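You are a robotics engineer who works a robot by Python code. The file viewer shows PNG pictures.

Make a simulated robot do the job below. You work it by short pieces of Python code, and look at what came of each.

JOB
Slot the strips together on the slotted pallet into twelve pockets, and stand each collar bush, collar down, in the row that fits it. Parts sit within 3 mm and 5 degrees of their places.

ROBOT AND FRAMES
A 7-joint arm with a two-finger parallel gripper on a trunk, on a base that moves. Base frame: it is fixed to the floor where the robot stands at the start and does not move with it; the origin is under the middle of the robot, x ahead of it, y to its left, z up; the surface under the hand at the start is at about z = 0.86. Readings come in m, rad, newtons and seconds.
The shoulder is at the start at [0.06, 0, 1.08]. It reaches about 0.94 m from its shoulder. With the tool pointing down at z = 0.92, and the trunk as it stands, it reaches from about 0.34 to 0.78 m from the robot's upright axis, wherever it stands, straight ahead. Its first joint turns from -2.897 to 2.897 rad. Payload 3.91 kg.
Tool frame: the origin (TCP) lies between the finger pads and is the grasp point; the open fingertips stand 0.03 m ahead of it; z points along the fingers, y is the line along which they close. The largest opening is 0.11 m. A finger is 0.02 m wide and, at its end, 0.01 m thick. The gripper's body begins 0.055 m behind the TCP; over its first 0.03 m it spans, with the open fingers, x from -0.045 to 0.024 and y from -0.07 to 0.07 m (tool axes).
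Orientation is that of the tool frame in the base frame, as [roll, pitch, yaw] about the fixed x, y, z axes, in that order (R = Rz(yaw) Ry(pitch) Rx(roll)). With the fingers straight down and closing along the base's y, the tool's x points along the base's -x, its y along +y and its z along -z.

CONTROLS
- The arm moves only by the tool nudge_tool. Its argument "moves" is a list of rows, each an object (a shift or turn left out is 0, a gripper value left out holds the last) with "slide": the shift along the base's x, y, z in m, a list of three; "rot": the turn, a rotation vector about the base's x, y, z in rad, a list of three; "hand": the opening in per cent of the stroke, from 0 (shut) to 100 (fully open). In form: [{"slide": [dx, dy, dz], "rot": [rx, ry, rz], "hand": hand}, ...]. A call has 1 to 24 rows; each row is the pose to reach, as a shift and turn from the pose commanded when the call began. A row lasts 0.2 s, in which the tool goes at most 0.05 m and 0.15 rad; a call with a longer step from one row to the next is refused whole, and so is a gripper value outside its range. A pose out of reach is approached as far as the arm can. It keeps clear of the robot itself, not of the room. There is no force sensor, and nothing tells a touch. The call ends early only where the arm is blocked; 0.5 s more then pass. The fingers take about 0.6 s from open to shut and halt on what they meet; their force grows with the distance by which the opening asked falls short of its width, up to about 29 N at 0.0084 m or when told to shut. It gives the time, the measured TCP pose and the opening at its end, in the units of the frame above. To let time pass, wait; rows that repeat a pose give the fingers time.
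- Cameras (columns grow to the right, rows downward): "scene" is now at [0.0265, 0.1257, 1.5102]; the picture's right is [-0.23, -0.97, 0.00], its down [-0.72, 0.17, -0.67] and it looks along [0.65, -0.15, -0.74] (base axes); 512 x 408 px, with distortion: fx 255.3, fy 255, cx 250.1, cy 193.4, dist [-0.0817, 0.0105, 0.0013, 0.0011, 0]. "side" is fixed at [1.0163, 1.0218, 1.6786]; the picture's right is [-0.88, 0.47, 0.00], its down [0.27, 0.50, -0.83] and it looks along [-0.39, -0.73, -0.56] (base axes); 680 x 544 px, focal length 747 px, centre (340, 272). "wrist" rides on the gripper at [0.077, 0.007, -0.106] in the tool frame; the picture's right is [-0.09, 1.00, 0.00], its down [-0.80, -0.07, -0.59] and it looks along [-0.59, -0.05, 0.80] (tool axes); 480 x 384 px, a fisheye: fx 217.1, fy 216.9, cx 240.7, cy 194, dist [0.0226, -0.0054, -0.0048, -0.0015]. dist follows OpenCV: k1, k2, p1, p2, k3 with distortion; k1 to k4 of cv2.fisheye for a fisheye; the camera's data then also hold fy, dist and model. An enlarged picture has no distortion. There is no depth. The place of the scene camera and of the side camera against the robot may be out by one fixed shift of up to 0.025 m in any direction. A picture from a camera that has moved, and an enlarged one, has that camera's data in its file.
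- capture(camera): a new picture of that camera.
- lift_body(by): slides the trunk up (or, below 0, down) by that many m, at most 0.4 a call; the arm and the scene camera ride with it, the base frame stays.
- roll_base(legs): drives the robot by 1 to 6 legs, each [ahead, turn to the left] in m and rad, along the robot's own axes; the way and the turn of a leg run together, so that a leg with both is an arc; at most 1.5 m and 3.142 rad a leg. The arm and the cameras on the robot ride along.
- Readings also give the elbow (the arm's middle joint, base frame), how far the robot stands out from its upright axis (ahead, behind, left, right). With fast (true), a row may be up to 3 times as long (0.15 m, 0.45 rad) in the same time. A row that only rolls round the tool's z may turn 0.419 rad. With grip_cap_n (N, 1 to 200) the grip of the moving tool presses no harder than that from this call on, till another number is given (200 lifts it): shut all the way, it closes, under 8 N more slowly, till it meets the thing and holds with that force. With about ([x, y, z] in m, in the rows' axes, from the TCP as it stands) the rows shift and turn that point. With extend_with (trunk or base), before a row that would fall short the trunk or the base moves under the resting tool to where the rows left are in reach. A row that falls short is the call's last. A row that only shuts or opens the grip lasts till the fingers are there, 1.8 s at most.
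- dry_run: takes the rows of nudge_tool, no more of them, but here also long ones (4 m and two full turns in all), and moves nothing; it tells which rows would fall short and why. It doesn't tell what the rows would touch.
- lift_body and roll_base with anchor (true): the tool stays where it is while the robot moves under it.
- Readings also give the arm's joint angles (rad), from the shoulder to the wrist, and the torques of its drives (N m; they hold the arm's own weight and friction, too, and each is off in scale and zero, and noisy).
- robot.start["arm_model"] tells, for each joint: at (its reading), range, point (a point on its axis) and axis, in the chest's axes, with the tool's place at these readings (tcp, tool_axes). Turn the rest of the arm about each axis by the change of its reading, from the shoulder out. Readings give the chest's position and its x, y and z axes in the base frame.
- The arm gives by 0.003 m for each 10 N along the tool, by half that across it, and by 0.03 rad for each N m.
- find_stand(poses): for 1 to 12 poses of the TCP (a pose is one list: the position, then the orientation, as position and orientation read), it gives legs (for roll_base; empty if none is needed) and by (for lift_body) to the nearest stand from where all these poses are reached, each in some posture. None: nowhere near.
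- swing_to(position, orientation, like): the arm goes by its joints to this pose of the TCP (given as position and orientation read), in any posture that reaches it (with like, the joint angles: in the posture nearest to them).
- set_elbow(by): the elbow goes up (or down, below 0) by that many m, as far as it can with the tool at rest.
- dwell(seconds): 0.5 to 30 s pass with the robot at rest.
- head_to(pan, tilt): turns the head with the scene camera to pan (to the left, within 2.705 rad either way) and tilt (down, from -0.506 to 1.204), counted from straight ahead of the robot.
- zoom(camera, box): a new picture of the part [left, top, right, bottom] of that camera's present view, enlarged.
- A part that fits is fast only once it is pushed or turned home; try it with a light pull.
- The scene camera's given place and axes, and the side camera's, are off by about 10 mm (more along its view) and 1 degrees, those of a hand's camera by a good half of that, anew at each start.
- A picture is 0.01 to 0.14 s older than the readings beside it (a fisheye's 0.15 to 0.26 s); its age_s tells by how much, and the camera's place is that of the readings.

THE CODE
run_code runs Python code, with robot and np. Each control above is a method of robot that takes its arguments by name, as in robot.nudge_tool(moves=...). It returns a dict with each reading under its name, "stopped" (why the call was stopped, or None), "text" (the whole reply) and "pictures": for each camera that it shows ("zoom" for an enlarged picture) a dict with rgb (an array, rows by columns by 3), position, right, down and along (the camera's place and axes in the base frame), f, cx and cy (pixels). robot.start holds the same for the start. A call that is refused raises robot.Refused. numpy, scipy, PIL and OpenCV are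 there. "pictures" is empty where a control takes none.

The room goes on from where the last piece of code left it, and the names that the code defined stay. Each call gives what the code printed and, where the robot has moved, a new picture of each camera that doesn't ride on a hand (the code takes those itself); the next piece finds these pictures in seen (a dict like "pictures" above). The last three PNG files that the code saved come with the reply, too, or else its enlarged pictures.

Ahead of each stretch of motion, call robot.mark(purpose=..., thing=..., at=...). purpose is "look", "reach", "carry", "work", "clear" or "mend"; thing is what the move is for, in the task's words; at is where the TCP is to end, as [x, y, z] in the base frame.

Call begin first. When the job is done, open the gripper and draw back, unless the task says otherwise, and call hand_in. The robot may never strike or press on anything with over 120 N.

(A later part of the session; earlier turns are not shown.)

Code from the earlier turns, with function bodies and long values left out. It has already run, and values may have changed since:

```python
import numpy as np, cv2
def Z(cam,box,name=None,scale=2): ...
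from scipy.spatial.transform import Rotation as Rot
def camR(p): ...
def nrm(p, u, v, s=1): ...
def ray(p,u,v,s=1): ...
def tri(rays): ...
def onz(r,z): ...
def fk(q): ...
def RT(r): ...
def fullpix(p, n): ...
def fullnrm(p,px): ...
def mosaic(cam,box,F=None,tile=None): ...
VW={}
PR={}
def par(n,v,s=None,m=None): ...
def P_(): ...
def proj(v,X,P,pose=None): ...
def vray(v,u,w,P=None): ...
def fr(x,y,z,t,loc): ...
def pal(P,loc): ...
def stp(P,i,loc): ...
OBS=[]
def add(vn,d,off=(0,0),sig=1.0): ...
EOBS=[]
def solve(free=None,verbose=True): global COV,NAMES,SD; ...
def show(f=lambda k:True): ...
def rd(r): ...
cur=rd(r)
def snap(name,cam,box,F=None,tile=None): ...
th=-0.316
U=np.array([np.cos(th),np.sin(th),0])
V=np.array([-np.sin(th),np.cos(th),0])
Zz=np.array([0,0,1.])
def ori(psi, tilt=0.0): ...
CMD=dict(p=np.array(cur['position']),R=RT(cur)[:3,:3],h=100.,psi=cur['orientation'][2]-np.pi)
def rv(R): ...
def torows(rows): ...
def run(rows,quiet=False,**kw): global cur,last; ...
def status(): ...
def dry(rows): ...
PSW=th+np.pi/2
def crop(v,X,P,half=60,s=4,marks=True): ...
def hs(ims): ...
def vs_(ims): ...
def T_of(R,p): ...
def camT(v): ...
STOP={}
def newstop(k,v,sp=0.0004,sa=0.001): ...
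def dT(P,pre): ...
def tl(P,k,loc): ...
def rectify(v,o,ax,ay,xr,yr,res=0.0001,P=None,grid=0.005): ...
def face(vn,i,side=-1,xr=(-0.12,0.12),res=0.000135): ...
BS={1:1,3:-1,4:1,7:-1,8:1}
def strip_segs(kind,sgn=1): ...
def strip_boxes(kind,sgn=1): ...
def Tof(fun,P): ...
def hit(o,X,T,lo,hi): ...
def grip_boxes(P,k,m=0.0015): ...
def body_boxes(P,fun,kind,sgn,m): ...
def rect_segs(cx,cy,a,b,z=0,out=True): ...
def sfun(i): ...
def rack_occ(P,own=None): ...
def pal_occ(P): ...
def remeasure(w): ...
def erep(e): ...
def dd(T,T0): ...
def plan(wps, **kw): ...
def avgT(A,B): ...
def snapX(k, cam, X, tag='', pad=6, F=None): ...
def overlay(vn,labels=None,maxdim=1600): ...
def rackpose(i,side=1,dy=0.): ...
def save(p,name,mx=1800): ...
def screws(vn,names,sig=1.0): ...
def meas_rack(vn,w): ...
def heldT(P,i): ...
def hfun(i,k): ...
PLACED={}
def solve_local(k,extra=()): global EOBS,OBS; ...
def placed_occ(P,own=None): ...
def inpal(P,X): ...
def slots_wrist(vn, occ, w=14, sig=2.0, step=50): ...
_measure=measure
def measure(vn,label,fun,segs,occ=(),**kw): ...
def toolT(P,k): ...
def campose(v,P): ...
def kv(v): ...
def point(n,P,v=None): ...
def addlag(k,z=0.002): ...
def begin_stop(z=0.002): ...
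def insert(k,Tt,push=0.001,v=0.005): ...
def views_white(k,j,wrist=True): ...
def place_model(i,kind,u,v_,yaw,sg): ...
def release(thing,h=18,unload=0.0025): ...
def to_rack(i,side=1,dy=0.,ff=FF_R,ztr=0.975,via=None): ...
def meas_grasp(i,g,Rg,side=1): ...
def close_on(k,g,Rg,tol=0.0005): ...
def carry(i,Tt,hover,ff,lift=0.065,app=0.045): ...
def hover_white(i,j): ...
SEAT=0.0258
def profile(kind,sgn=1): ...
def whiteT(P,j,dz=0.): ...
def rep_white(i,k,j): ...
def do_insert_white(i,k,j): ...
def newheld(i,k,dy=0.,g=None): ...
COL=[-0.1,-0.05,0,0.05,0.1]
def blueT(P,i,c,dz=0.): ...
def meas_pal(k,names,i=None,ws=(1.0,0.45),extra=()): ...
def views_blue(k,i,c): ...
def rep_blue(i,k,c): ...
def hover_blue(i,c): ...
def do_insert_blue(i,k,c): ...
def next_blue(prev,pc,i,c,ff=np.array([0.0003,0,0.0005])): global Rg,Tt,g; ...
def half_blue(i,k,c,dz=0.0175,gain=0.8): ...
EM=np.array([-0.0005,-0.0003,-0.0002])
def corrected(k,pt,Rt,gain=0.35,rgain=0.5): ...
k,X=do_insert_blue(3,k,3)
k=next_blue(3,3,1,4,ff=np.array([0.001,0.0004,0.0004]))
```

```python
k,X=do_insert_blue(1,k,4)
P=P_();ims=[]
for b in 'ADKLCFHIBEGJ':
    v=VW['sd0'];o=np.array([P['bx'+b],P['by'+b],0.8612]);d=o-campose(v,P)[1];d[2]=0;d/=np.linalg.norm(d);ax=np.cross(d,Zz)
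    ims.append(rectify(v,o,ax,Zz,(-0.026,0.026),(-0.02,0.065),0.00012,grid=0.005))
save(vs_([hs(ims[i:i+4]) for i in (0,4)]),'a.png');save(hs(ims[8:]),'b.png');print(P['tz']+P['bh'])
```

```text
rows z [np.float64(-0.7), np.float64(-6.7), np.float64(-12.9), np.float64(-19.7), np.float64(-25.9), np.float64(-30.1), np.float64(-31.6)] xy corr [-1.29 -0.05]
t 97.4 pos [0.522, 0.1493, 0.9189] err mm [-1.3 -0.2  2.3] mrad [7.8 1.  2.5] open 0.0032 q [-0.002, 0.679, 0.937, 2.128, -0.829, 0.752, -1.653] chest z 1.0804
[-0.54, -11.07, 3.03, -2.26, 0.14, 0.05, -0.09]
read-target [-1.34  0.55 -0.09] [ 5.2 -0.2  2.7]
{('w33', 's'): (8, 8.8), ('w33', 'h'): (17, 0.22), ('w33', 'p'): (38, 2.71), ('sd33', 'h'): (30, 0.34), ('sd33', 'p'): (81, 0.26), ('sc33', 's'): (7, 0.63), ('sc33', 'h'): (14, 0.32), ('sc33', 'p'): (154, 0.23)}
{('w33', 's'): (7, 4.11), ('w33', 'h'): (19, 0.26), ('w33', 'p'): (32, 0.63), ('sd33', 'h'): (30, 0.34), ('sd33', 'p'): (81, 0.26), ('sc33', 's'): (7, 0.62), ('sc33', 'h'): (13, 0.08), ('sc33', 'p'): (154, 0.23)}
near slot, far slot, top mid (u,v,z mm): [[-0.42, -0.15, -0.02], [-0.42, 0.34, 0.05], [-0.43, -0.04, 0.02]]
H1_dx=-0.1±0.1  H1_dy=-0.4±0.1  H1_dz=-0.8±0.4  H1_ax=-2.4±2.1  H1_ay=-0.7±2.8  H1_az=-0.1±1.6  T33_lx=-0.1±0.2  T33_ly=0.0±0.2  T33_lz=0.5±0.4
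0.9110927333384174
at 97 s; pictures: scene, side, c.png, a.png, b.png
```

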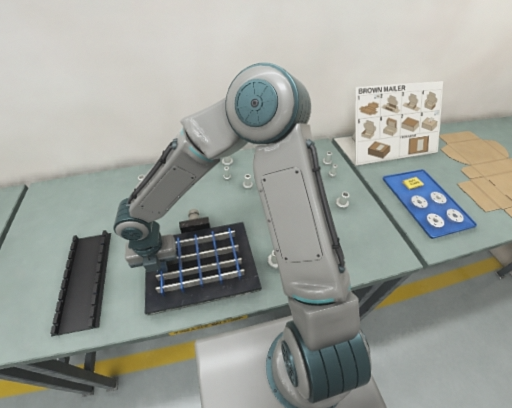

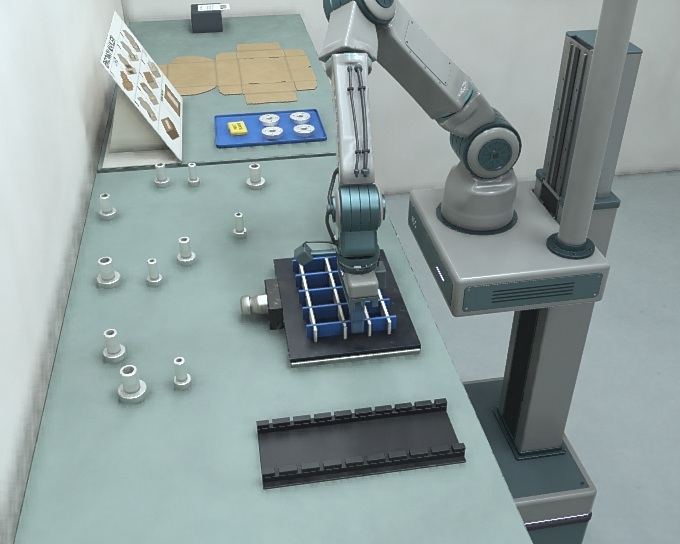

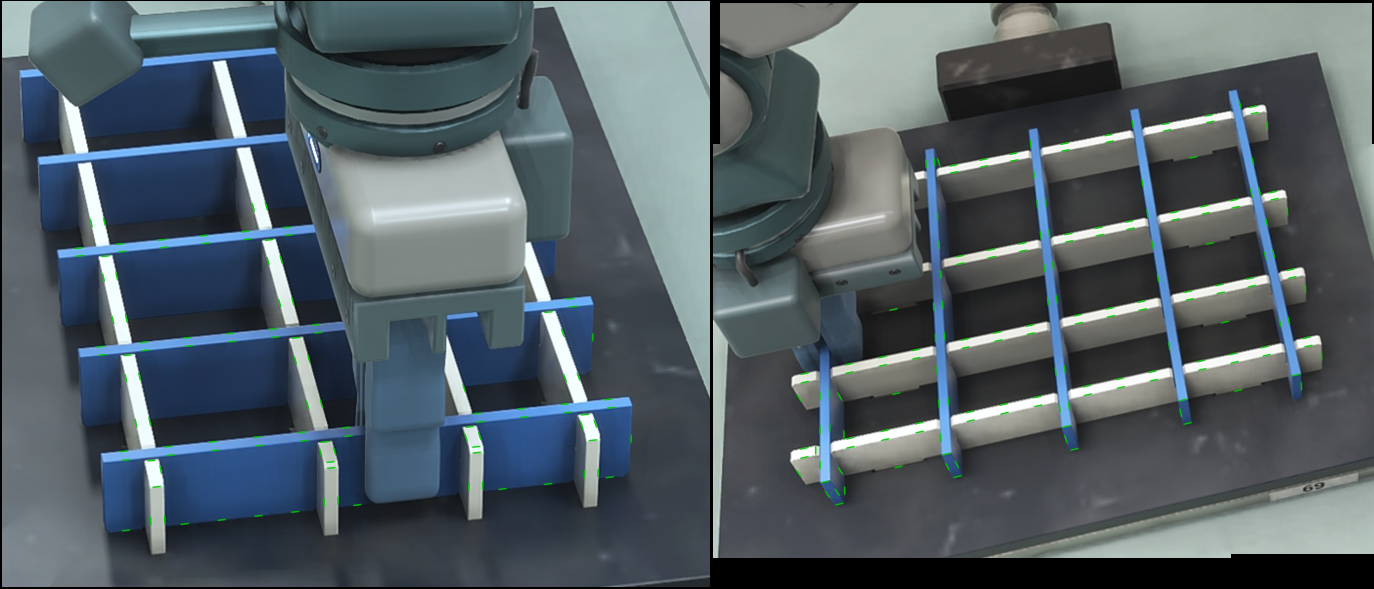

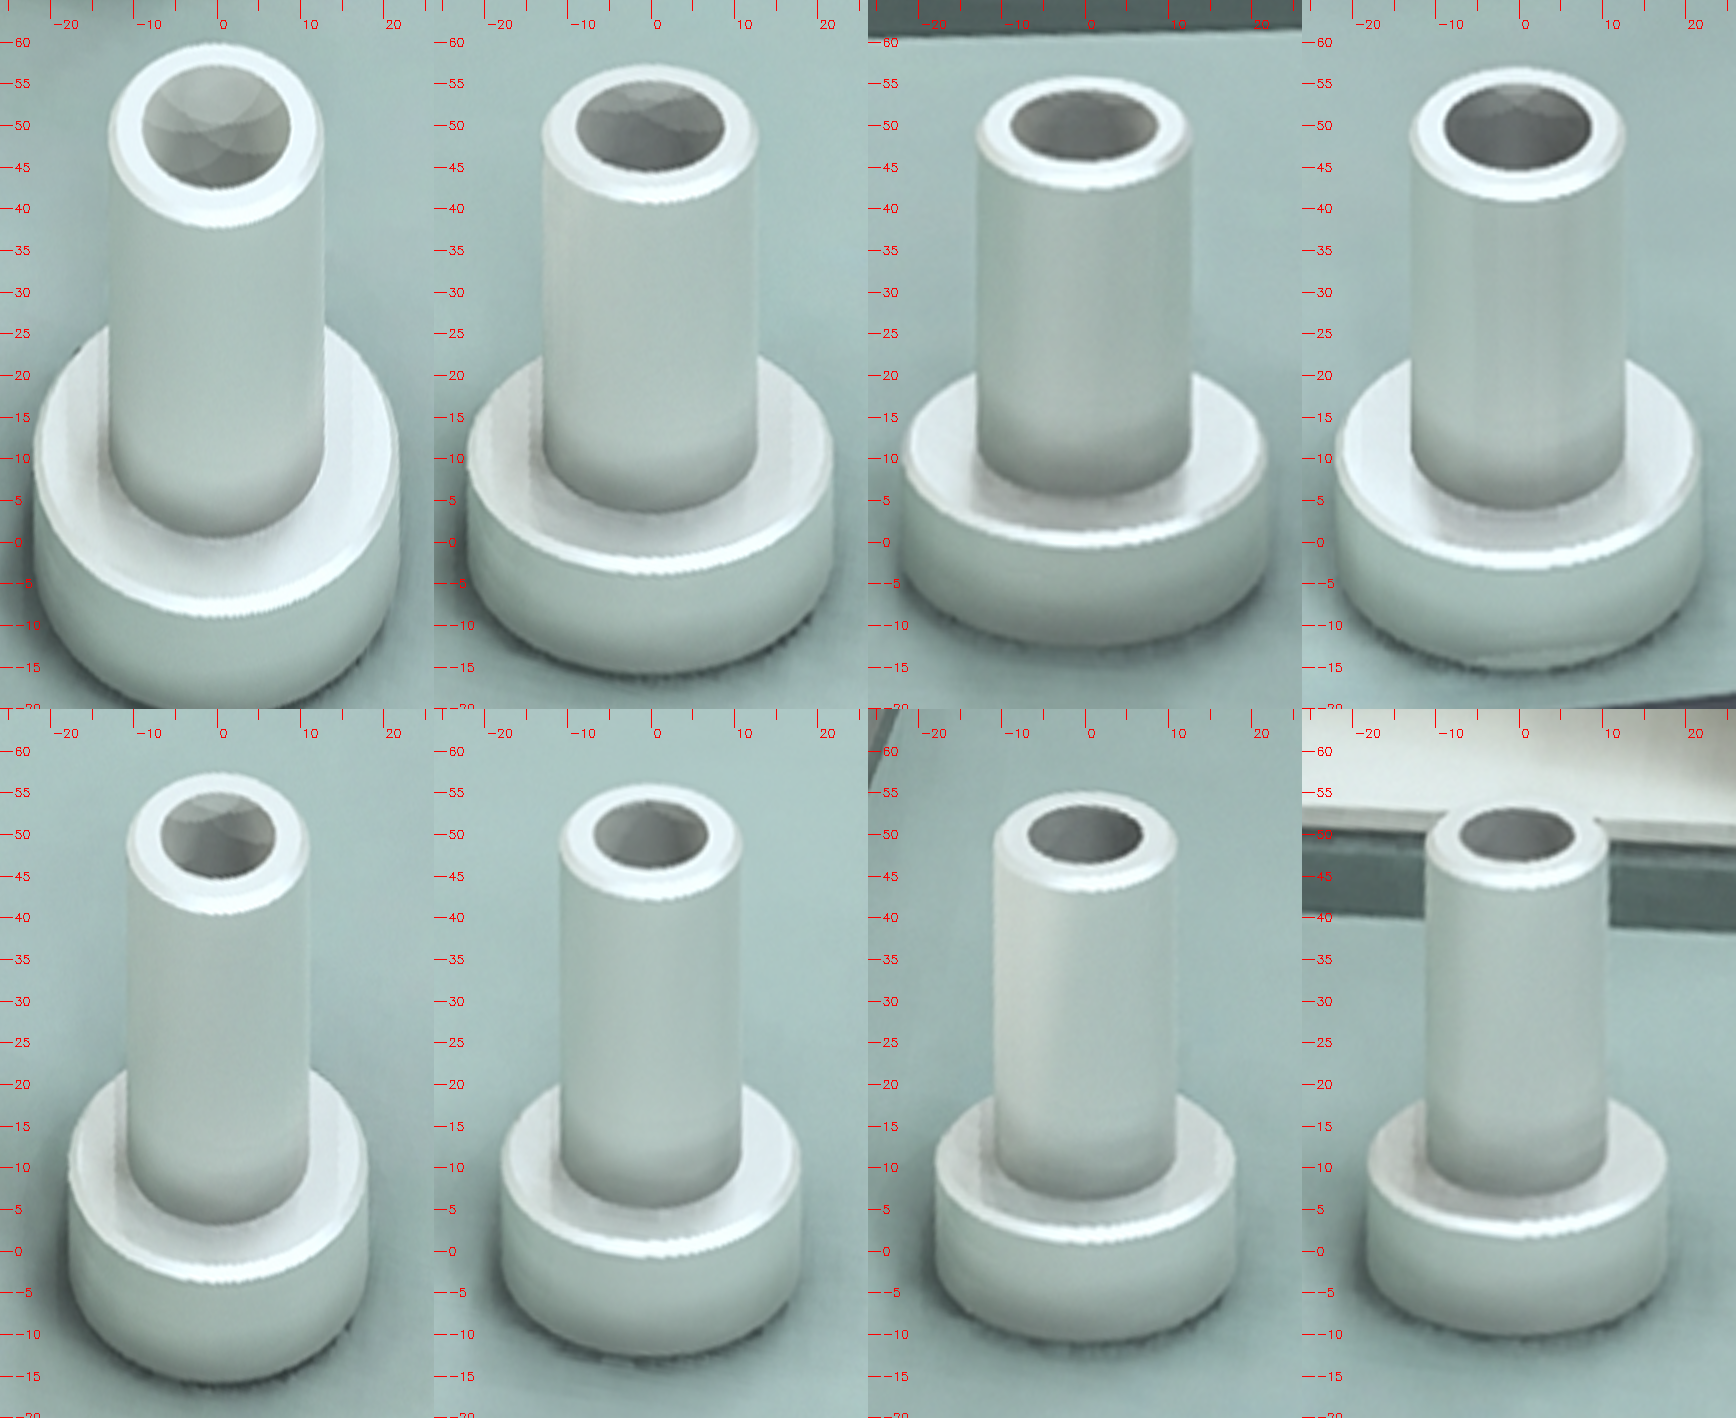

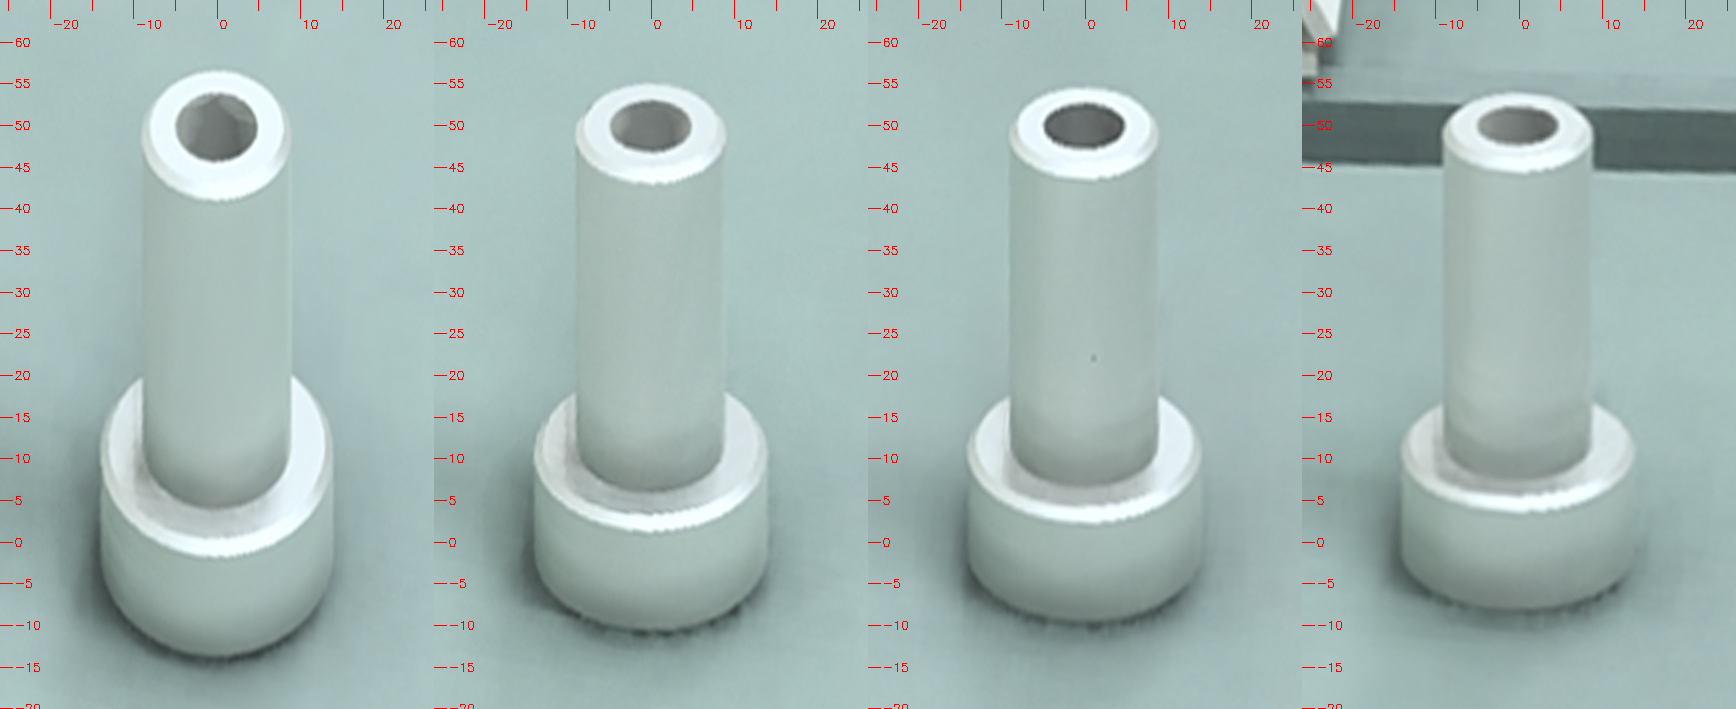

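```python
assert np.abs(X[:,2]).max()<0.0008
SZ={b:s for s,bs in enumerate(('BEGJ','CFHI','ADKL')) for b in bs}
RC=[0.014,0.018,0.022];RSH=[0.009,0.011,0.013];RB=[0.005,0.007,0.009]
BD=dict(c1=0.0012,zc=-0.038,c2=0.001,zb=-0.0512)
_hit=hit
def hit(o,X,T,lo,hi):
    if not isinstance(lo,str): return _hit(o,X,T,lo,hi)
    r,z0,z1=hi;a=(o-T[:3,3])@T[:3,:3];d=(X-T[:3,3])@T[:3,:3]-a
    A=(d[:,:2]**2).sum(1);B=d[:,:2]@a[:2];C=a[:2]@a[:2]-r*r;D=B*B-A*C;s=np.sqrt(np.maximum(D,0))
    t1=(z0-a[2])/d[:,2];t2=(z1-a[2])/d[:,2];tn=np.maximum((-B-s)/A,np.minimum(t1,t2));tf=np.minimum((-B+s)/A,np.maximum(t1,t2))
    return (D>0)&(tn<tf)&(tn<1)&(tf>0)
def bush_occ(P,fun,s,m):
    T=Tof(fun,P);e=0.0012 if m<0 else 0
    return [(T,'cyl',(RSH[s]+m,BD['zc']-0.002,m-e)),(T,'cyl',(RC[s]+m,BD['zb']-m,BD['zc']+m-e))]
def bush_segs(s,ol,parts='brcsd',N=20):
    S=[];z=np.array([0,0,1.])
    def circ(r,zz,nf):
        for a in (np.arange(N)+0.5)/N*2*np.pi:
            e=np.array([np.cos(a),np.sin(a),0]);t=np.cross(z,e)*r*np.pi/N*1.05;n1,n2=nf(e);S.append((r*e+zz*z-t,r*e+zz*z+t,n1,n2))
    if 'b' in parts: circ(RB[s],0,lambda e:(z,z))
    if 'r' in parts: circ(RSH[s],-BD['c1'],lambda e:(e,(e+z)/2**.5))
    if 'c' in parts: circ(RC[s],BD['zc']-BD['c2'],lambda e:(e,(e+z)/2**.5))
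    if 'd' in parts: circ(RC[s],BD['zb'],lambda e:(e,e))
    if 's' in parts:
        a0=np.arctan2(ol[1],ol[0]);D=np.hypot(ol[0],ol[1])
        for r,z0,z1 in((RSH[s],-0.003,BD['zc']+0.002),(RC[s],BD['zc']-0.002,BD['zb']+0.001)):
            for sg in(-1,1):
                a=a0+sg*np.arccos(min(1,r/D));e=np.array([np.cos(a),np.sin(a),0]);n=np.array([np.cos(a0),np.sin(a0),0]);S.append((r*e+z0*z,r*e+z1*z,n,n))
    return S
def meas_bush(vn,label,fun,s,occ,w,sig,parts='brcsd',thr=4):
    P=P_();T=Tof(fun,P);o=campose(VW[vn],P)[1];ol=(o-T[:3,3])@T[:3,:3];n=0
    pxmm=VW[vn]['f']/np.linalg.norm(ol)
    for p in parts:
        r={'b':RB[s],'r':RSH[s]}.get(p,RC[s]);N=int(np.clip(2*np.pi*r*pxmm/22,6,28))
        n+=_measure(vn,p.upper()+label,fun,bush_segs(s,ol,p,N),list(occ)+bush_occ(P,fun,s,-0.0004),w=w,step=40,sig=sig*(1 if p=='b' else 1.5),thr=thr)
    return n
def tfun(b): return lambda P,loc:np.atleast_2d(loc)+[P['bx'+b],P['by'+b],P['tz']+P['bh']]
TABLE=set(SZ)
EOBS[:]=[e for e in EOBS if VW[e[0]]['stop']<=4];OBS[:]=[o for o in OBS if VW[o[0]]['stop']<=4]
for w in (4,2.5):
    P=P_()
    for vn in('sd0','sc0','sc1','w0','w1','w3b'):
        for b in SZ:
            if vn=='sc0' and b in 'IJK': continue
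            oc=grip_boxes(P,VW[vn]['stop'],0.004)+[o for c in SZ if c!=b for o in bush_occ(P,tfun(c),SZ[c],0.001)]
            meas_bush(vn,'t'+b,tfun(b),SZ[b],oc,w,1.0,parts='bs')
    r,e=solve(lambda n:n[0] not in 'QH' and not(n[0] in 'TS' and n[1].isdigit() and int(n[1:].split('_')[0])>4),verbose=False)
erep(e);show(lambda n:n[0] in 'bp' or n=='tz' or n.startswith('wrist'))
# residual of the other circles, to tune the profile
P=P_()
for p in 'rcd':
    d=[]
    for b in SZ:
        meas_bush('sd0','x',tfun(b),SZ[b],[],6,1.0,parts=p);E=EOBS.pop();X_=E[2](P);q=proj(VW['sd0'],X_,P);dz=((proj(VW['sd0'],X_+[0,0,1e-3],P)-q)*E[4]).sum(1);rs=((E[3]-q)*E[4]).sum(1);m=np.abs(dz)>1.5
        d+=list((rs/dz)[m])
    print(p,np.percentile(d,[25,50,75]).round(2))
c=onz(vray(VW['sd0'],67,139),0.8595);print('table far corner u',c@U)
```

```text
{('sc0', 'k'): (201, 0.21), ('sd0', 'k'): (297, 0.27), ('w0', 'k'): (90, 0.22), ('sc1', 'k'): (329, 0.21), ('w1', 'k'): (4, 0.89), ('w3', 'k'): (272, 0.3), ('w4', 'k'): (133, 0.41), ('sc0', 's'): (25, 0.13), ('sd0', 's'): (38, 0.17), ('w0', 's'): (23, 0.08), ('sc1', 's'): (32, 0.19), ('w1', 's'): (43, 0.17), ('w2', 's'): (26, 0.29), ('w2', 'k'): (12, 0.61), ('sd0', 'B'): (73, 0.57), ('sd0', 'S'): (60, 0.28), ('sc0', 'S'): (27, 0.64), ('sc0', 'B'): (28, 0.43), ('sc1', 'B'): (44, 0.5), ('sc1', 'S'): (38, 0.57), ('w0', 'S'): (8, 0.18), ('w0', 'B'): (12, 0.59), ('w1', 'B'): (18, 0.55), ('w1', 'S'): (17, 0.43), ('w3b', 'B'): (12, 0.54), ('w3b', 'S'): (11, 0.32)}
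wrist_rx=-1.1±0.8  wrist_tx=-1.9±0.1  wrist_ry=16.5±0.7  wrist_ty=1.5±0.4  wrist_rz=8.9±0.8  wrist_tz=-13.7±0.6  px=500.1±0.2  py=51.6±0.3  pz=881.0±0.7  pth=-315.9±0.8  pa=109.6±0.1  pb=149.7±0.1  tz=860.0±4.0  bh=50.9±4.1  bxA=896.5±0.3  byA=98.8±0.4  bxB=820.0±0.3  byB=113.3±0.3  bxC=899.5±0.3  byC=-5.9±0.4  bxD=856.7±0.4  byD=-226.9±0.4  bxE=778.9±0.3  byE=-184.0±0.4  bxF=702.0±0.4  byF=-228.7±0.4  bxG=571.4±0.4  byG=-270.6±0.3  bxH=798.4±0.5  byH=-481.5±0.5  bxI=649.0±0.6  byI=-572.5±0.5  bxJ=583.1±0.5  byJ=-539.1±0.5  bxK=456.8±0.5  byK=-462.8±0.4  bxL=399.2±0.3  byL=-138.0±0.3
r [0.17 0.24 0.33]
c [-0.07  0.03  0.13]
d [0.48 0.58 0.63]
table far corner u 0.9554281713626875
at 97 s; pictures: none, as the robot has not moved
```

```python
BD.update(c1=0.001,zb=-0.0506);BH=0.0513
ROWU=[-0.046,-0.008,0.038];PV={'B':0.075,'E':0.025,'J':-0.025,'G':-0.075,'H':0.075,'C':0.025,'I':-0.025,'F':-0.075,'A':0.075,'D':0.025,'K':-0.025,'L':-0.075}
SH=np.array(cur['chest position'])+np.array(cur['chest axes'][0])*0.06
def bush_grasp(b,psi=None):
    P=P_();top=tfun(b)(P,[0,0,0])[0];d=top-SH;az=np.arctan2(d[1],d[0]);t=-0.14 if b in 'GL' else 0.
    while True:
        ps=psi if psi is not None else (az if t!=0 else th);R=ori(ps,t);dep=0.009-0.002*min(1,abs(t)/0.3)
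        g=top-[0,0,dep]-R[:,2]*0.02
        if np.linalg.norm(g-R[:,2]*0.205-SH)<0.712: return g,R,t
        t+=0.01
def pocket(P,b): return pal(P,[ROWU[SZ[b]]-0.00015,PV[b],0])[0]
for b in 'BACDEFHIJKGL':
    g,R,t=bush_grasp(b);P=P_();top=tfun(b)(P,[0,0,0])[0];Rp=ori(P['pth'],t);gp=pocket(P,b)+[0,0,BH]+Rp@R.T@(g-top)
    print(b,g.round(3),round(np.degrees(t)),gp.round(3),round(np.linalg.norm(gp-Rp[:,2]*0.205-SH),3))
OPEN=35
def to_bush(b,psi=None,ztr=0.995):
    g,Rg,t=bush_grasp(b,psi);robot.mark(purpose='reach',thing='collar bush',at=g.tolist());p0=CMD['p'];gc=g-EM
    rows=plan([dict(p=np.r_[p0[:2],p0[2]+0.024],v=0.025,b=0),dict(p=np.r_[p0[:2],ztr],b=0.025),dict(p=np.r_[gc[:2],0.98],R=Rg,b=0.028),dict(p=gc,v=0.018)],vend=0.003)
    txt=robot.dry_run(moves=torows(rows[::-1][::2][::-1]))['text'];assert txt.startswith('every row'),txt
    print(len(rows));run(rows);return g,Rg,t
release('blue strip',h=OPEN,unload=0);place_model(1,'b',0,COL[4],BS[1]*np.pi/2,BS[1])
g,Rg,t=to_bush('B',psi=PSW)
k=begin_stop();P=P_();print(dd(STOP[k]['Tc'],T_of(Rg,g)))
f=tfun('B');box=np.array([[x,y,z] for x in(-0.035,0.035) for y in(-0.035,0.035) for z in(0.01,-0.052)])
n1=snapX(k,'wrist',f(P,box));n2=snapX(k,'side',f(P,box))
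n3=snapX(k,'side',pal(P,[[0.09,-0.12,0.03],[-0.09,-0.12,0.03],[0.09,0.12,0],[-0.09,0.12,0]]),'p')
save(hs([VW[n1]['rgb'],VW[n2]['rgb']]),'a.png');save(VW[n3],'b.png')
```

```text
B [0.82  0.113 0.922] 0 [0.479 0.137 0.943] 0.382
A [0.892 0.098 0.923] 14 [0.555 0.113 0.944] 0.403
C [ 0.895 -0.006  0.923] 12 [0.496 0.079 0.944] 0.342
D [ 0.854 -0.226  0.923] 7 [0.541 0.064 0.944] 0.392
E [ 0.779 -0.184  0.922] 0 [0.464 0.09  0.943] 0.349
F [ 0.702 -0.229  0.922] 0 [ 0.469 -0.017  0.943] 0.333
H [ 0.792 -0.477  0.922] 22 [0.509 0.128 0.944] 0.349
I [ 0.647 -0.57   0.923] 8 [0.482 0.031 0.944] 0.326
J [ 0.583 -0.539  0.922] 0 [0.448 0.042 0.943] 0.321
K [ 0.457 -0.463  0.922] 0 [0.528 0.016 0.943] 0.393
G [ 0.574 -0.272  0.923] -8 [ 0.436 -0.006  0.944] 0.326
L [ 0.402 -0.139  0.923] -8 [ 0.515 -0.032  0.944] 0.405
t 98.1 pos [0.521, 0.1494, 0.9167] err mm [-2.3 -0.1  0.1] mrad [7.8 1.  3.5] open 0.0381 q [-0.003, 0.682, 0.93, 2.131, -0.836, 0.745, -1.649] chest z 1.0802
19
t 102.4 pos [0.8194, 0.1134, 0.9229] err mm [-1.1 -0.2  0.8] mrad [4.3 0.3 1.8] open 0.0381 q [-0.304, 1.134, 0.545, 0.876, -0.515, 1.237, -0.829] chest z 1.0802
(array([-0.05, -0.15,  0.42]), array([3.9, 0.8, 1.8]))
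at 102 s; pictures: scene, side, a.png, b.png
```

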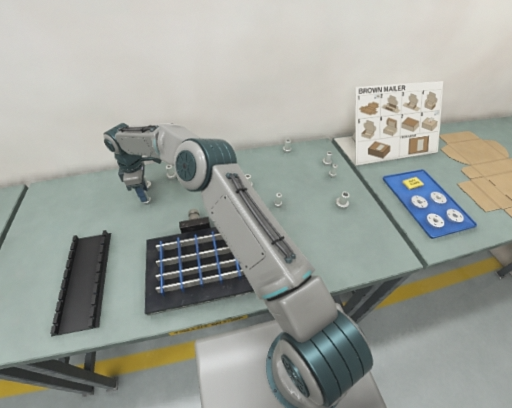

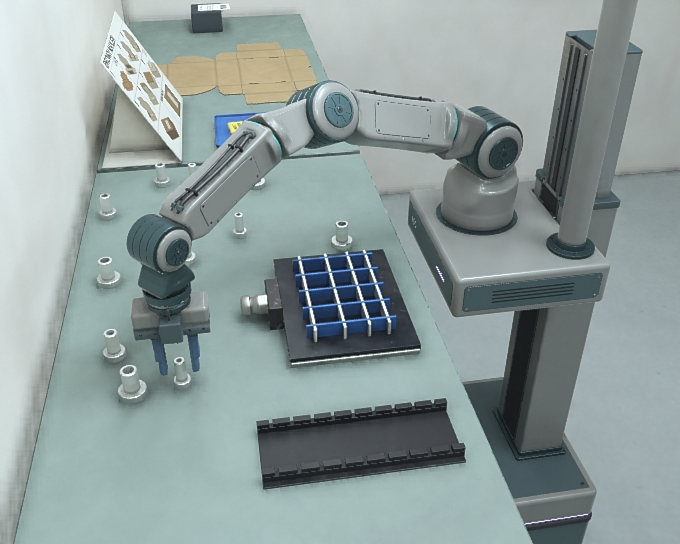

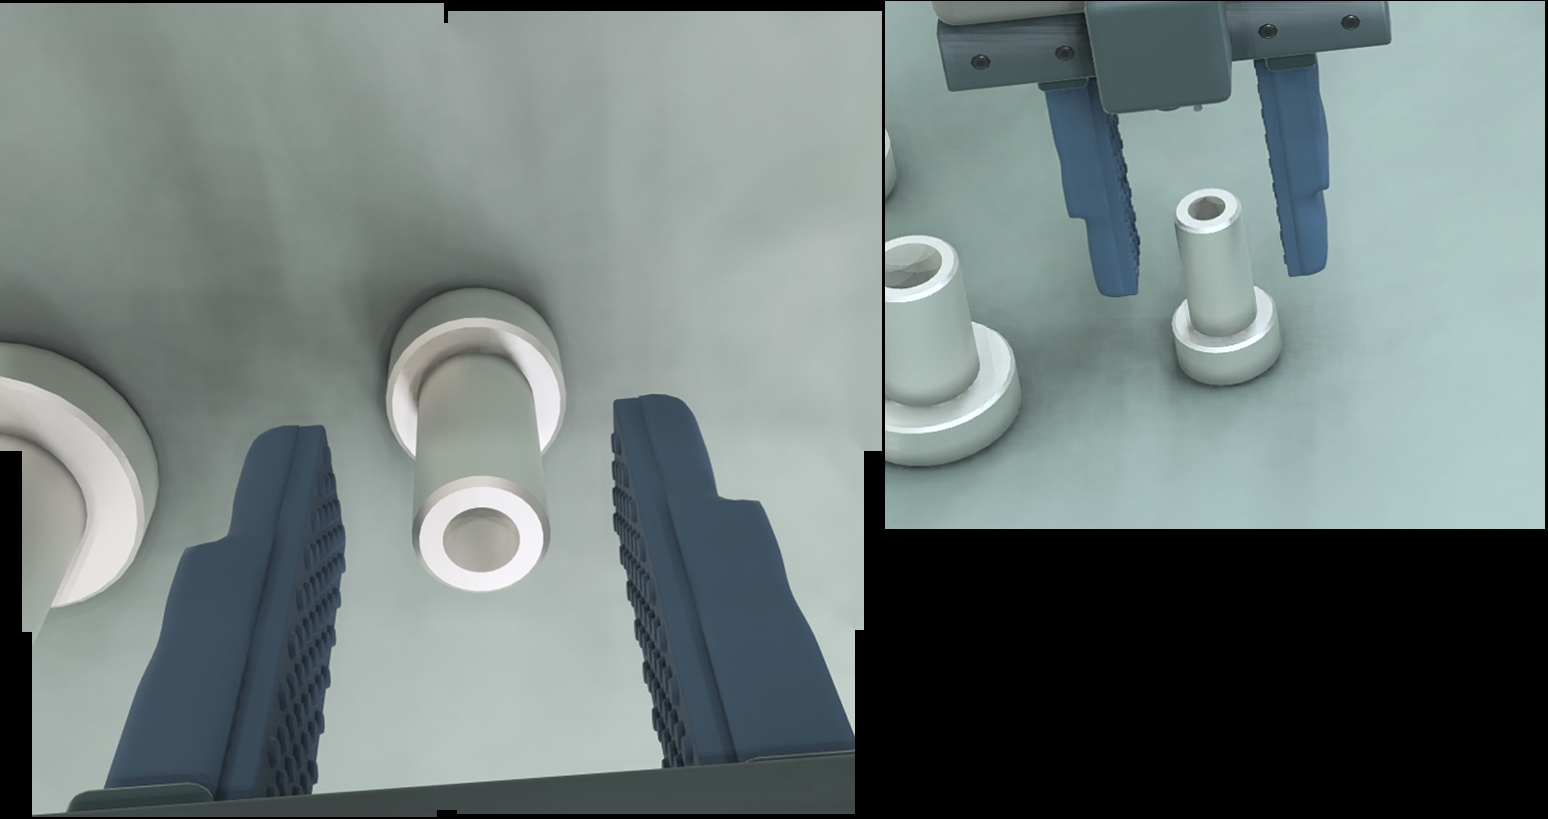

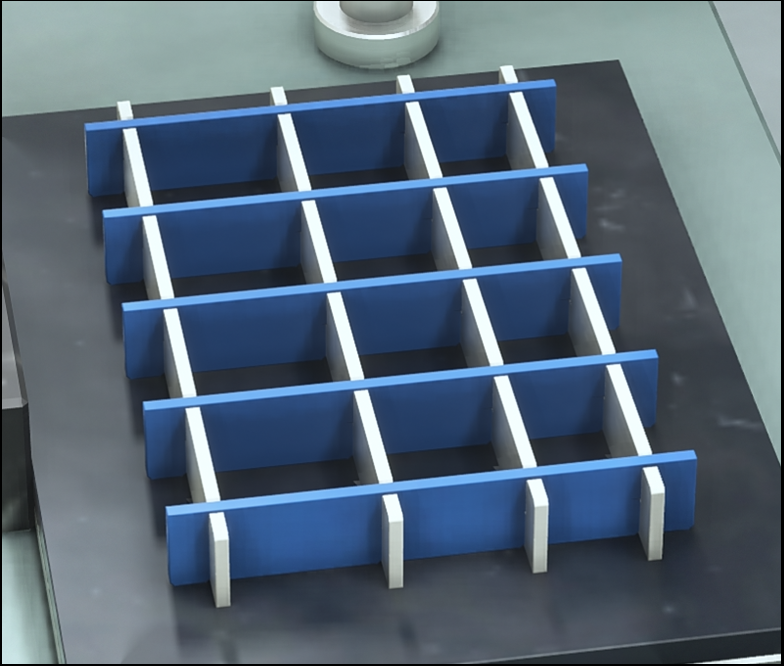

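```python
P=P_()
for j,(f_,kd,s_) in PLACED.items(): measure(n3,f'p{j}',f_,strip_segs(kd,s_),placed_occ(P,j),w=3,step=35,thr=4,sig=1.,keep=lambda L:L[:,2]>-0.0245)
for q in PLACED:
    for a in 'uvz': PR[f'Q{q}_{a}'][2]=0.0003
    PR[f'Q{q}_z'][1]=SEAT;PR[f'Q{q}_ry'][2]=0.008;PR[f'Q{q}_rx'][2]=0.001;PR[f'Q{q}_rz'][2]=0.002
solve_local(k,('Q',));show(lambda n:n[0]=='Q' and '_r' not in n)
HB={};INP={}
def grip_bush(b,k):
    # k: stop taken with the fingers open round the bush
    P=P_();s=SZ[b];f=tfun(b);vn=f'w{k}'
    for w in (14,5):
        P=P_();meas_bush(vn,'t'+b,f,s,grip_boxes(P,k,0.002),w,2.,parts='brc');solve_local(k)
    P=P_();F=toolT(P,k);top=f(P,[0,0,0])[0];loc=F[:3,:3].T@(top-F[:3,3]);print('bush top in tool mm',(loc*1000).round(2))
    assert abs(loc[1])<0.003
    run([(CMD['p'],CMD['R'],0.)]);assert abs(cur['opening']-2*RSH[s]+0.001)<0.0025,cur['opening']
    loc[1]=0;HB[b]=T_of(CMD['R'].T,loc);TABLE.discard(b)
    for a,sg in zip('xyz',(0.001,0.0003,0.001)): par(f'H{b}_d{a}',0.,sg)
    for a,sg in zip('xyz',(0.008,0.02,0.008)): par(f'H{b}_a{a}',0.,sg)
def hbT(P,b):
    R,d=dT(P,f'H{b}');return T_of(R@HB[b][:3,:3],HB[b][:3,3]+d)
def hbfun(b,k):
    def f(P,loc): T=toolT(P,k)@hbT(P,b);return np.atleast_2d(loc)@T[:3,:3].T+T[:3,3]
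    return f
def place_pose(b,t,dz=0.):
    P=P_();H=hbT(P,b);R=ori(P['pth'],t);ax=R@H[:3,2];R=Rot.from_rotvec(np.cross(ax,Zz)).as_matrix()@R
    bot=H[:3,3]-H[:3,2]*BH;return pocket(P,b)+[0,0,dz]-R@bot,R
def carry_bush(b,t,hover=0.0285):
    pt,Rt=place_pose(b,t);robot.mark(purpose='carry',thing='collar bush',at=pt.tolist());p0=CMD['p'];ph=pt+[0,0,hover]-EM;zt=pt[2]+0.072
    rows=plan([dict(p=p0+[0,0,0.02],v=0.022,b=0),dict(p=np.r_[p0[:2],zt],b=0.03),dict(p=np.r_[ph[:2],zt],R=Rt,b=0.022),dict(p=ph,v=0.015)],vend=0.0015,acc=0.016)
    txt=robot.dry_run(moves=torows(rows[::-1][::2][::-1]))['text'];assert txt.startswith('every row'),txt
    print(len(rows));run(rows)
def inp_occ(P,own=None): return [o for c,f in INP.items() if c!=own for o in bush_occ(P,f,SZ[c],0.002)]
def look_bush(b,lag=0.001,ws=(1.3,0.6,0.4),name='a.png'):
    k=begin_stop(lag);P=P_();s=SZ[b];hf=hbfun(b,k)
    box=np.array([[x,y,z] for x in(-0.04,0.04) for y in(-0.04,0.04) for z in(0.0,-0.052)])
    c=pocket(P,b);wb=np.array([c+U*x+V*y+Zz*0.026 for x in(-0.07,0.03) for y in(-0.055,0.055)]+list(hf(P,[[0,0,0.005]])))
    ns=[snapX(k,'wrist',wb),snapX(k,'side',hf(P,box)),snapX(k,'scene',hf(P,box))]
    for wm in ws:
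        P=P_();g_=grip_boxes(P,k,0.0015)+[(toolT(P,k),np.array([0.03,-0.02,-0.15]),np.array([0.11,0.03,-0.085]))]
        for vn in ns:
            cam=VW[vn]['cam'];w=max(2.5,{'wrist':10,'side':5,'scene':3}[cam]*wm);sg={'wrist':2.,'side':1.,'scene':1.5}[cam];step={'wrist':70,'side':35,'scene':30}[cam];hf=hbfun(b,kv(VW[vn]))
            gg=(g_[:-1] if cam=='wrist' else g_)+inp_occ(P)
            meas_bush(vn,'h',hf,s,gg+placed_occ(P),w,sg,parts='brcsd' if cam!='scene' else 'bcs')
            if cam!='side':
                for j,(f,kd,s_) in PLACED.items(): measure(vn,f'p{j}',f,strip_segs(kd,s_),gg+bush_occ(P,hf,s,0.002)+placed_occ(P,j),w=w,step=step,thr=4,sig=sg,keep=lambda L:L[:,2]>-0.002)
        solve_local(k,(f'H{b}_',))
    P=P_();T=Tof(hbfun(b,k),P);e=inpal(P,T[:3,3]-T[:3,2]*BH)[0]-inpal(P,pocket(P,b))[0]
    print(b,'bottom vs pocket u,v,z',(e*1000).round(2),'tilt mrad',(np.array([T[:3,2]@U,T[:3,2]@V])*1000).round(1),'fit-cmd',dd(toolT(P,k),STOP[k]['cmd'])[0]);show(lambda n:n.startswith((f'T{k}_l',f'H{b}_')))
    save(hs([overlay(ns[0],maxdim=900),vs_([overlay(ns[1]),overlay(ns[2])])]),name);return k,e
_erep=erep
def erep(e): pass
grip_bush('B',k);carry_bush('B',t)
erep=_erep;k,e=look_bush('B')
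```

```text
{('sd34p', 'p'): (230, 0.3)}
Q9_u=62.9±0.1  Q9_v=-0.0±0.2  Q9_z=25.9±0.2  Q6_u=12.8±0.1  Q6_v=0.0±0.2  Q6_z=25.8±0.2  Q5_u=-29.2±0.1  Q5_v=0.1±0.2  Q5_z=25.8±0.2  Q2_u=-63.3±0.1  Q2_v=0.1±0.2  Q2_z=25.8±0.2  Q8_u=-0.0±0.2  Q8_v=-100.0±0.3  Q8_z=25.9±0.2  Q7_u=-0.1±0.2  Q7_v=-50.1±0.3  Q7_z=26.0±0.2  Q4_u=-0.1±0.2  Q4_v=-0.0±0.2  Q4_z=25.9±0.2  Q3_u=-0.1±0.2  Q3_v=50.0±0.2  Q3_z=25.8±0.2  Q1_u=-0.2±0.2  Q1_v=100.0±0.2  Q1_z=25.9±0.2
bush top in tool mm [-0.43  0.28 11.46]
t 102.9 pos [0.8197, 0.1135, 0.9225] err mm [-0.8 -0.1  0.4] mrad [4.3 0.3 1.8] open 0.017 q [-0.305, 1.134, 0.545, 0.876, -0.517, 1.237, -0.827] chest z 1.0802
19
t 107.2 pos [0.4784, 0.1362, 0.9719] err mm [-1.2 -1.5 -0.5] mrad [ 1.2 -1.4  1.3] open 0.017 q [-0.442, 0.286, 0.375, 2.241, -0.176, 0.641, 0.949] chest z 1.0798
{('w35', 'B'): (9, 0.95), ('w35', 'R'): (5, 0.49), ('w35', 'C'): (11, 0.29), ('w35', 'S'): (2, 0.33), ('w35', 'D'): (13, 0.68), ('w35', 'p'): (39, 0.52), ('sd35', 'C'): (10, 0.5), ('sd35', 'S'): (2, 0.24), ('sd35', 'D'): (7, 0.67), ('sc35', 'B'): (2, 0.76), ('sc35', 'C'): (2, 0.9), ('sc35', 'p'): (51, 0.18)}
{('w35', 'B'): (11, 0.64), ('w35', 'R'): (5, 0.07), ('w35', 'C'): (12, 0.26), ('w35', 'S'): (2, 0.25), ('w35', 'D'): (13, 0.29), ('w35', 'p'): (42, 0.32), ('sd35', 'C'): (10, 0.4), ('sd35', 'S'): (2, 0.1), ('sd35', 'D'): (7, 0.25), ('sc35', 'B'): (2, 0.51), ('sc35', 'C'): (2, 0.65), ('sc35', 'p'): (51, 0.18)}
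{('w35', 'B'): (11, 0.56), ('w35', 'R'): (7, 0.38), ('w35', 'C'): (12, 0.28), ('w35', 'S'): (2, 0.23), ('w35', 'D'): (13, 0.27), ('w35', 'p'): (45, 0.31), ('sd35', 'C'): (10, 0.42), ('sd35', 'S'): (2, 0.11), ('sd35', 'D'): (7, 0.24), ('sc35', 'B'): (2, 0.49), ('sc35', 'C'): (2, 0.66), ('sc35', 'p'): (51, 0.18)}
B bottom vs pocket u,v,z [-0.9  -0.41 28.37] tilt mrad [ 2.3 -4.1] fit-cmd [-0.52 -0.88 -0.06]
HB_dx=1.0±0.2  HB_dy=-0.1±0.1  HB_dz=0.3±0.4  HB_ax=-3.1±3.4  HB_ay=3.6±4.4  HB_az=0.0±8.0  T35_lx=0.0±0.2  T35_ly=0.6±0.3  T35_lz=1.2±0.4
at 107 s; pictures: scene, side, a.png
```

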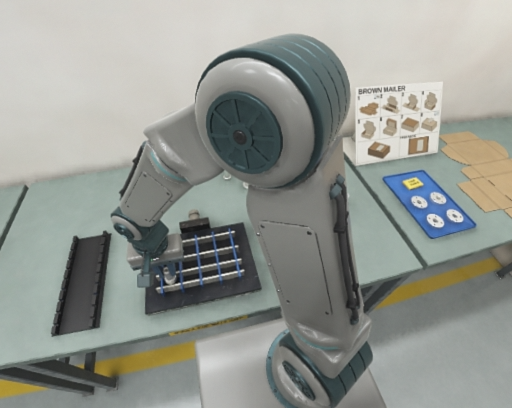

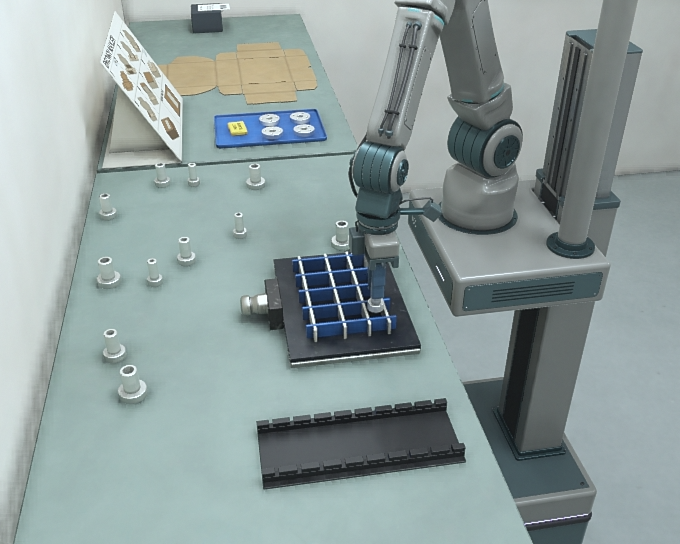

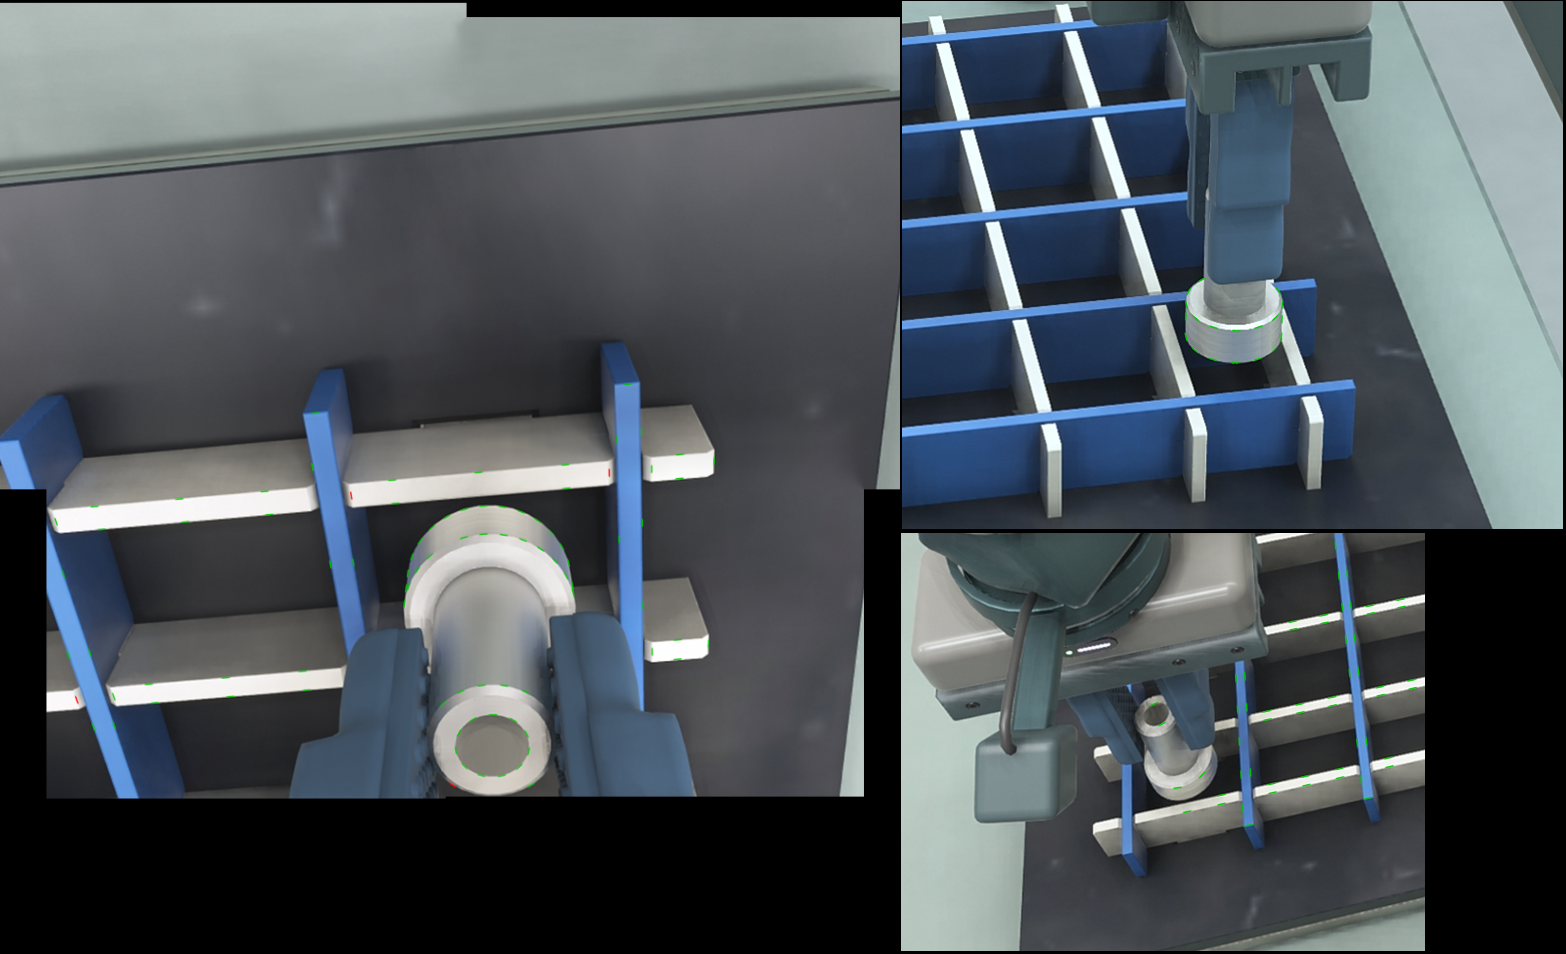

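```python
def erep(e): pass
def lower_bush(b,t,k,push=0.0012):
    pt,Rt=place_pose(b,t);p_,R_=corrected(k,pt,Rt,gain=0.5);z0=CMD['p'][2];zin=p_[2]+0.0205
    print('xy corr u,v',np.round([(p_-CMD['p'])@U*1000,(p_-CMD['p'])@V*1000],2))
    run([(np.r_[p_[:2],z0+a*(zin-z0)],R_,0.) for a in (0.1,0.5,1.0)])
    ez=cur['position'][2]-CMD['p'][2]
    if ez>0.002: print('NOT IN');return False
    z1=p_[2]-push;run([(np.r_[p_[:2],zin+a*(z1-zin)],R_,0.) for a in (0.22,0.55,0.82,0.95,1.0)]);print(cur['joint torques'],'z above target',round((cur['position'][2]-pt[2])*1000,1))
    return True
ok=lower_bush('B',t,k);k,e=look_bush('B',0.0003)
```

```text
xy corr u,v [0.83 0.4 ]
t 108.2 pos [0.4806, 0.1371, 0.9647] err mm [ 0.1 -0.7  0.1] mrad [2.8 2.4 3.9] open 0.017 q [-0.449, 0.305, 0.367, 2.244, -0.19, 0.618, 0.958] chest z 1.0798
t 109.3 pos [0.4806, 0.1376, 0.9453] err mm [ 0.1 -0.2  2.4] mrad [3.3 0.1 3.9] open 0.017 q [-0.471, 0.353, 0.344, 2.257, -0.223, 0.56, 0.99] chest z 1.0799
[0.7, -11.25, 0.13, -4.2, -0.04, 0.09, -0.02] z above target 1.3
B bottom vs pocket u,v,z [0.79 1.04 0.27] tilt mrad [ 6.3 -3.8] fit-cmd [ 0.46 -0.05  1.97]
HB_dx=0.6±0.3  HB_dy=-0.1±0.1  HB_dz=0.9±0.5  HB_ax=-2.9±3.9  HB_ay=9.9±8.2  HB_az=-0.0±8.0  T36_lx=-0.0±0.2  T36_ly=0.3±0.3  T36_lz=-0.2±0.4
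at 109 s; pictures: scene, side, a.png
```

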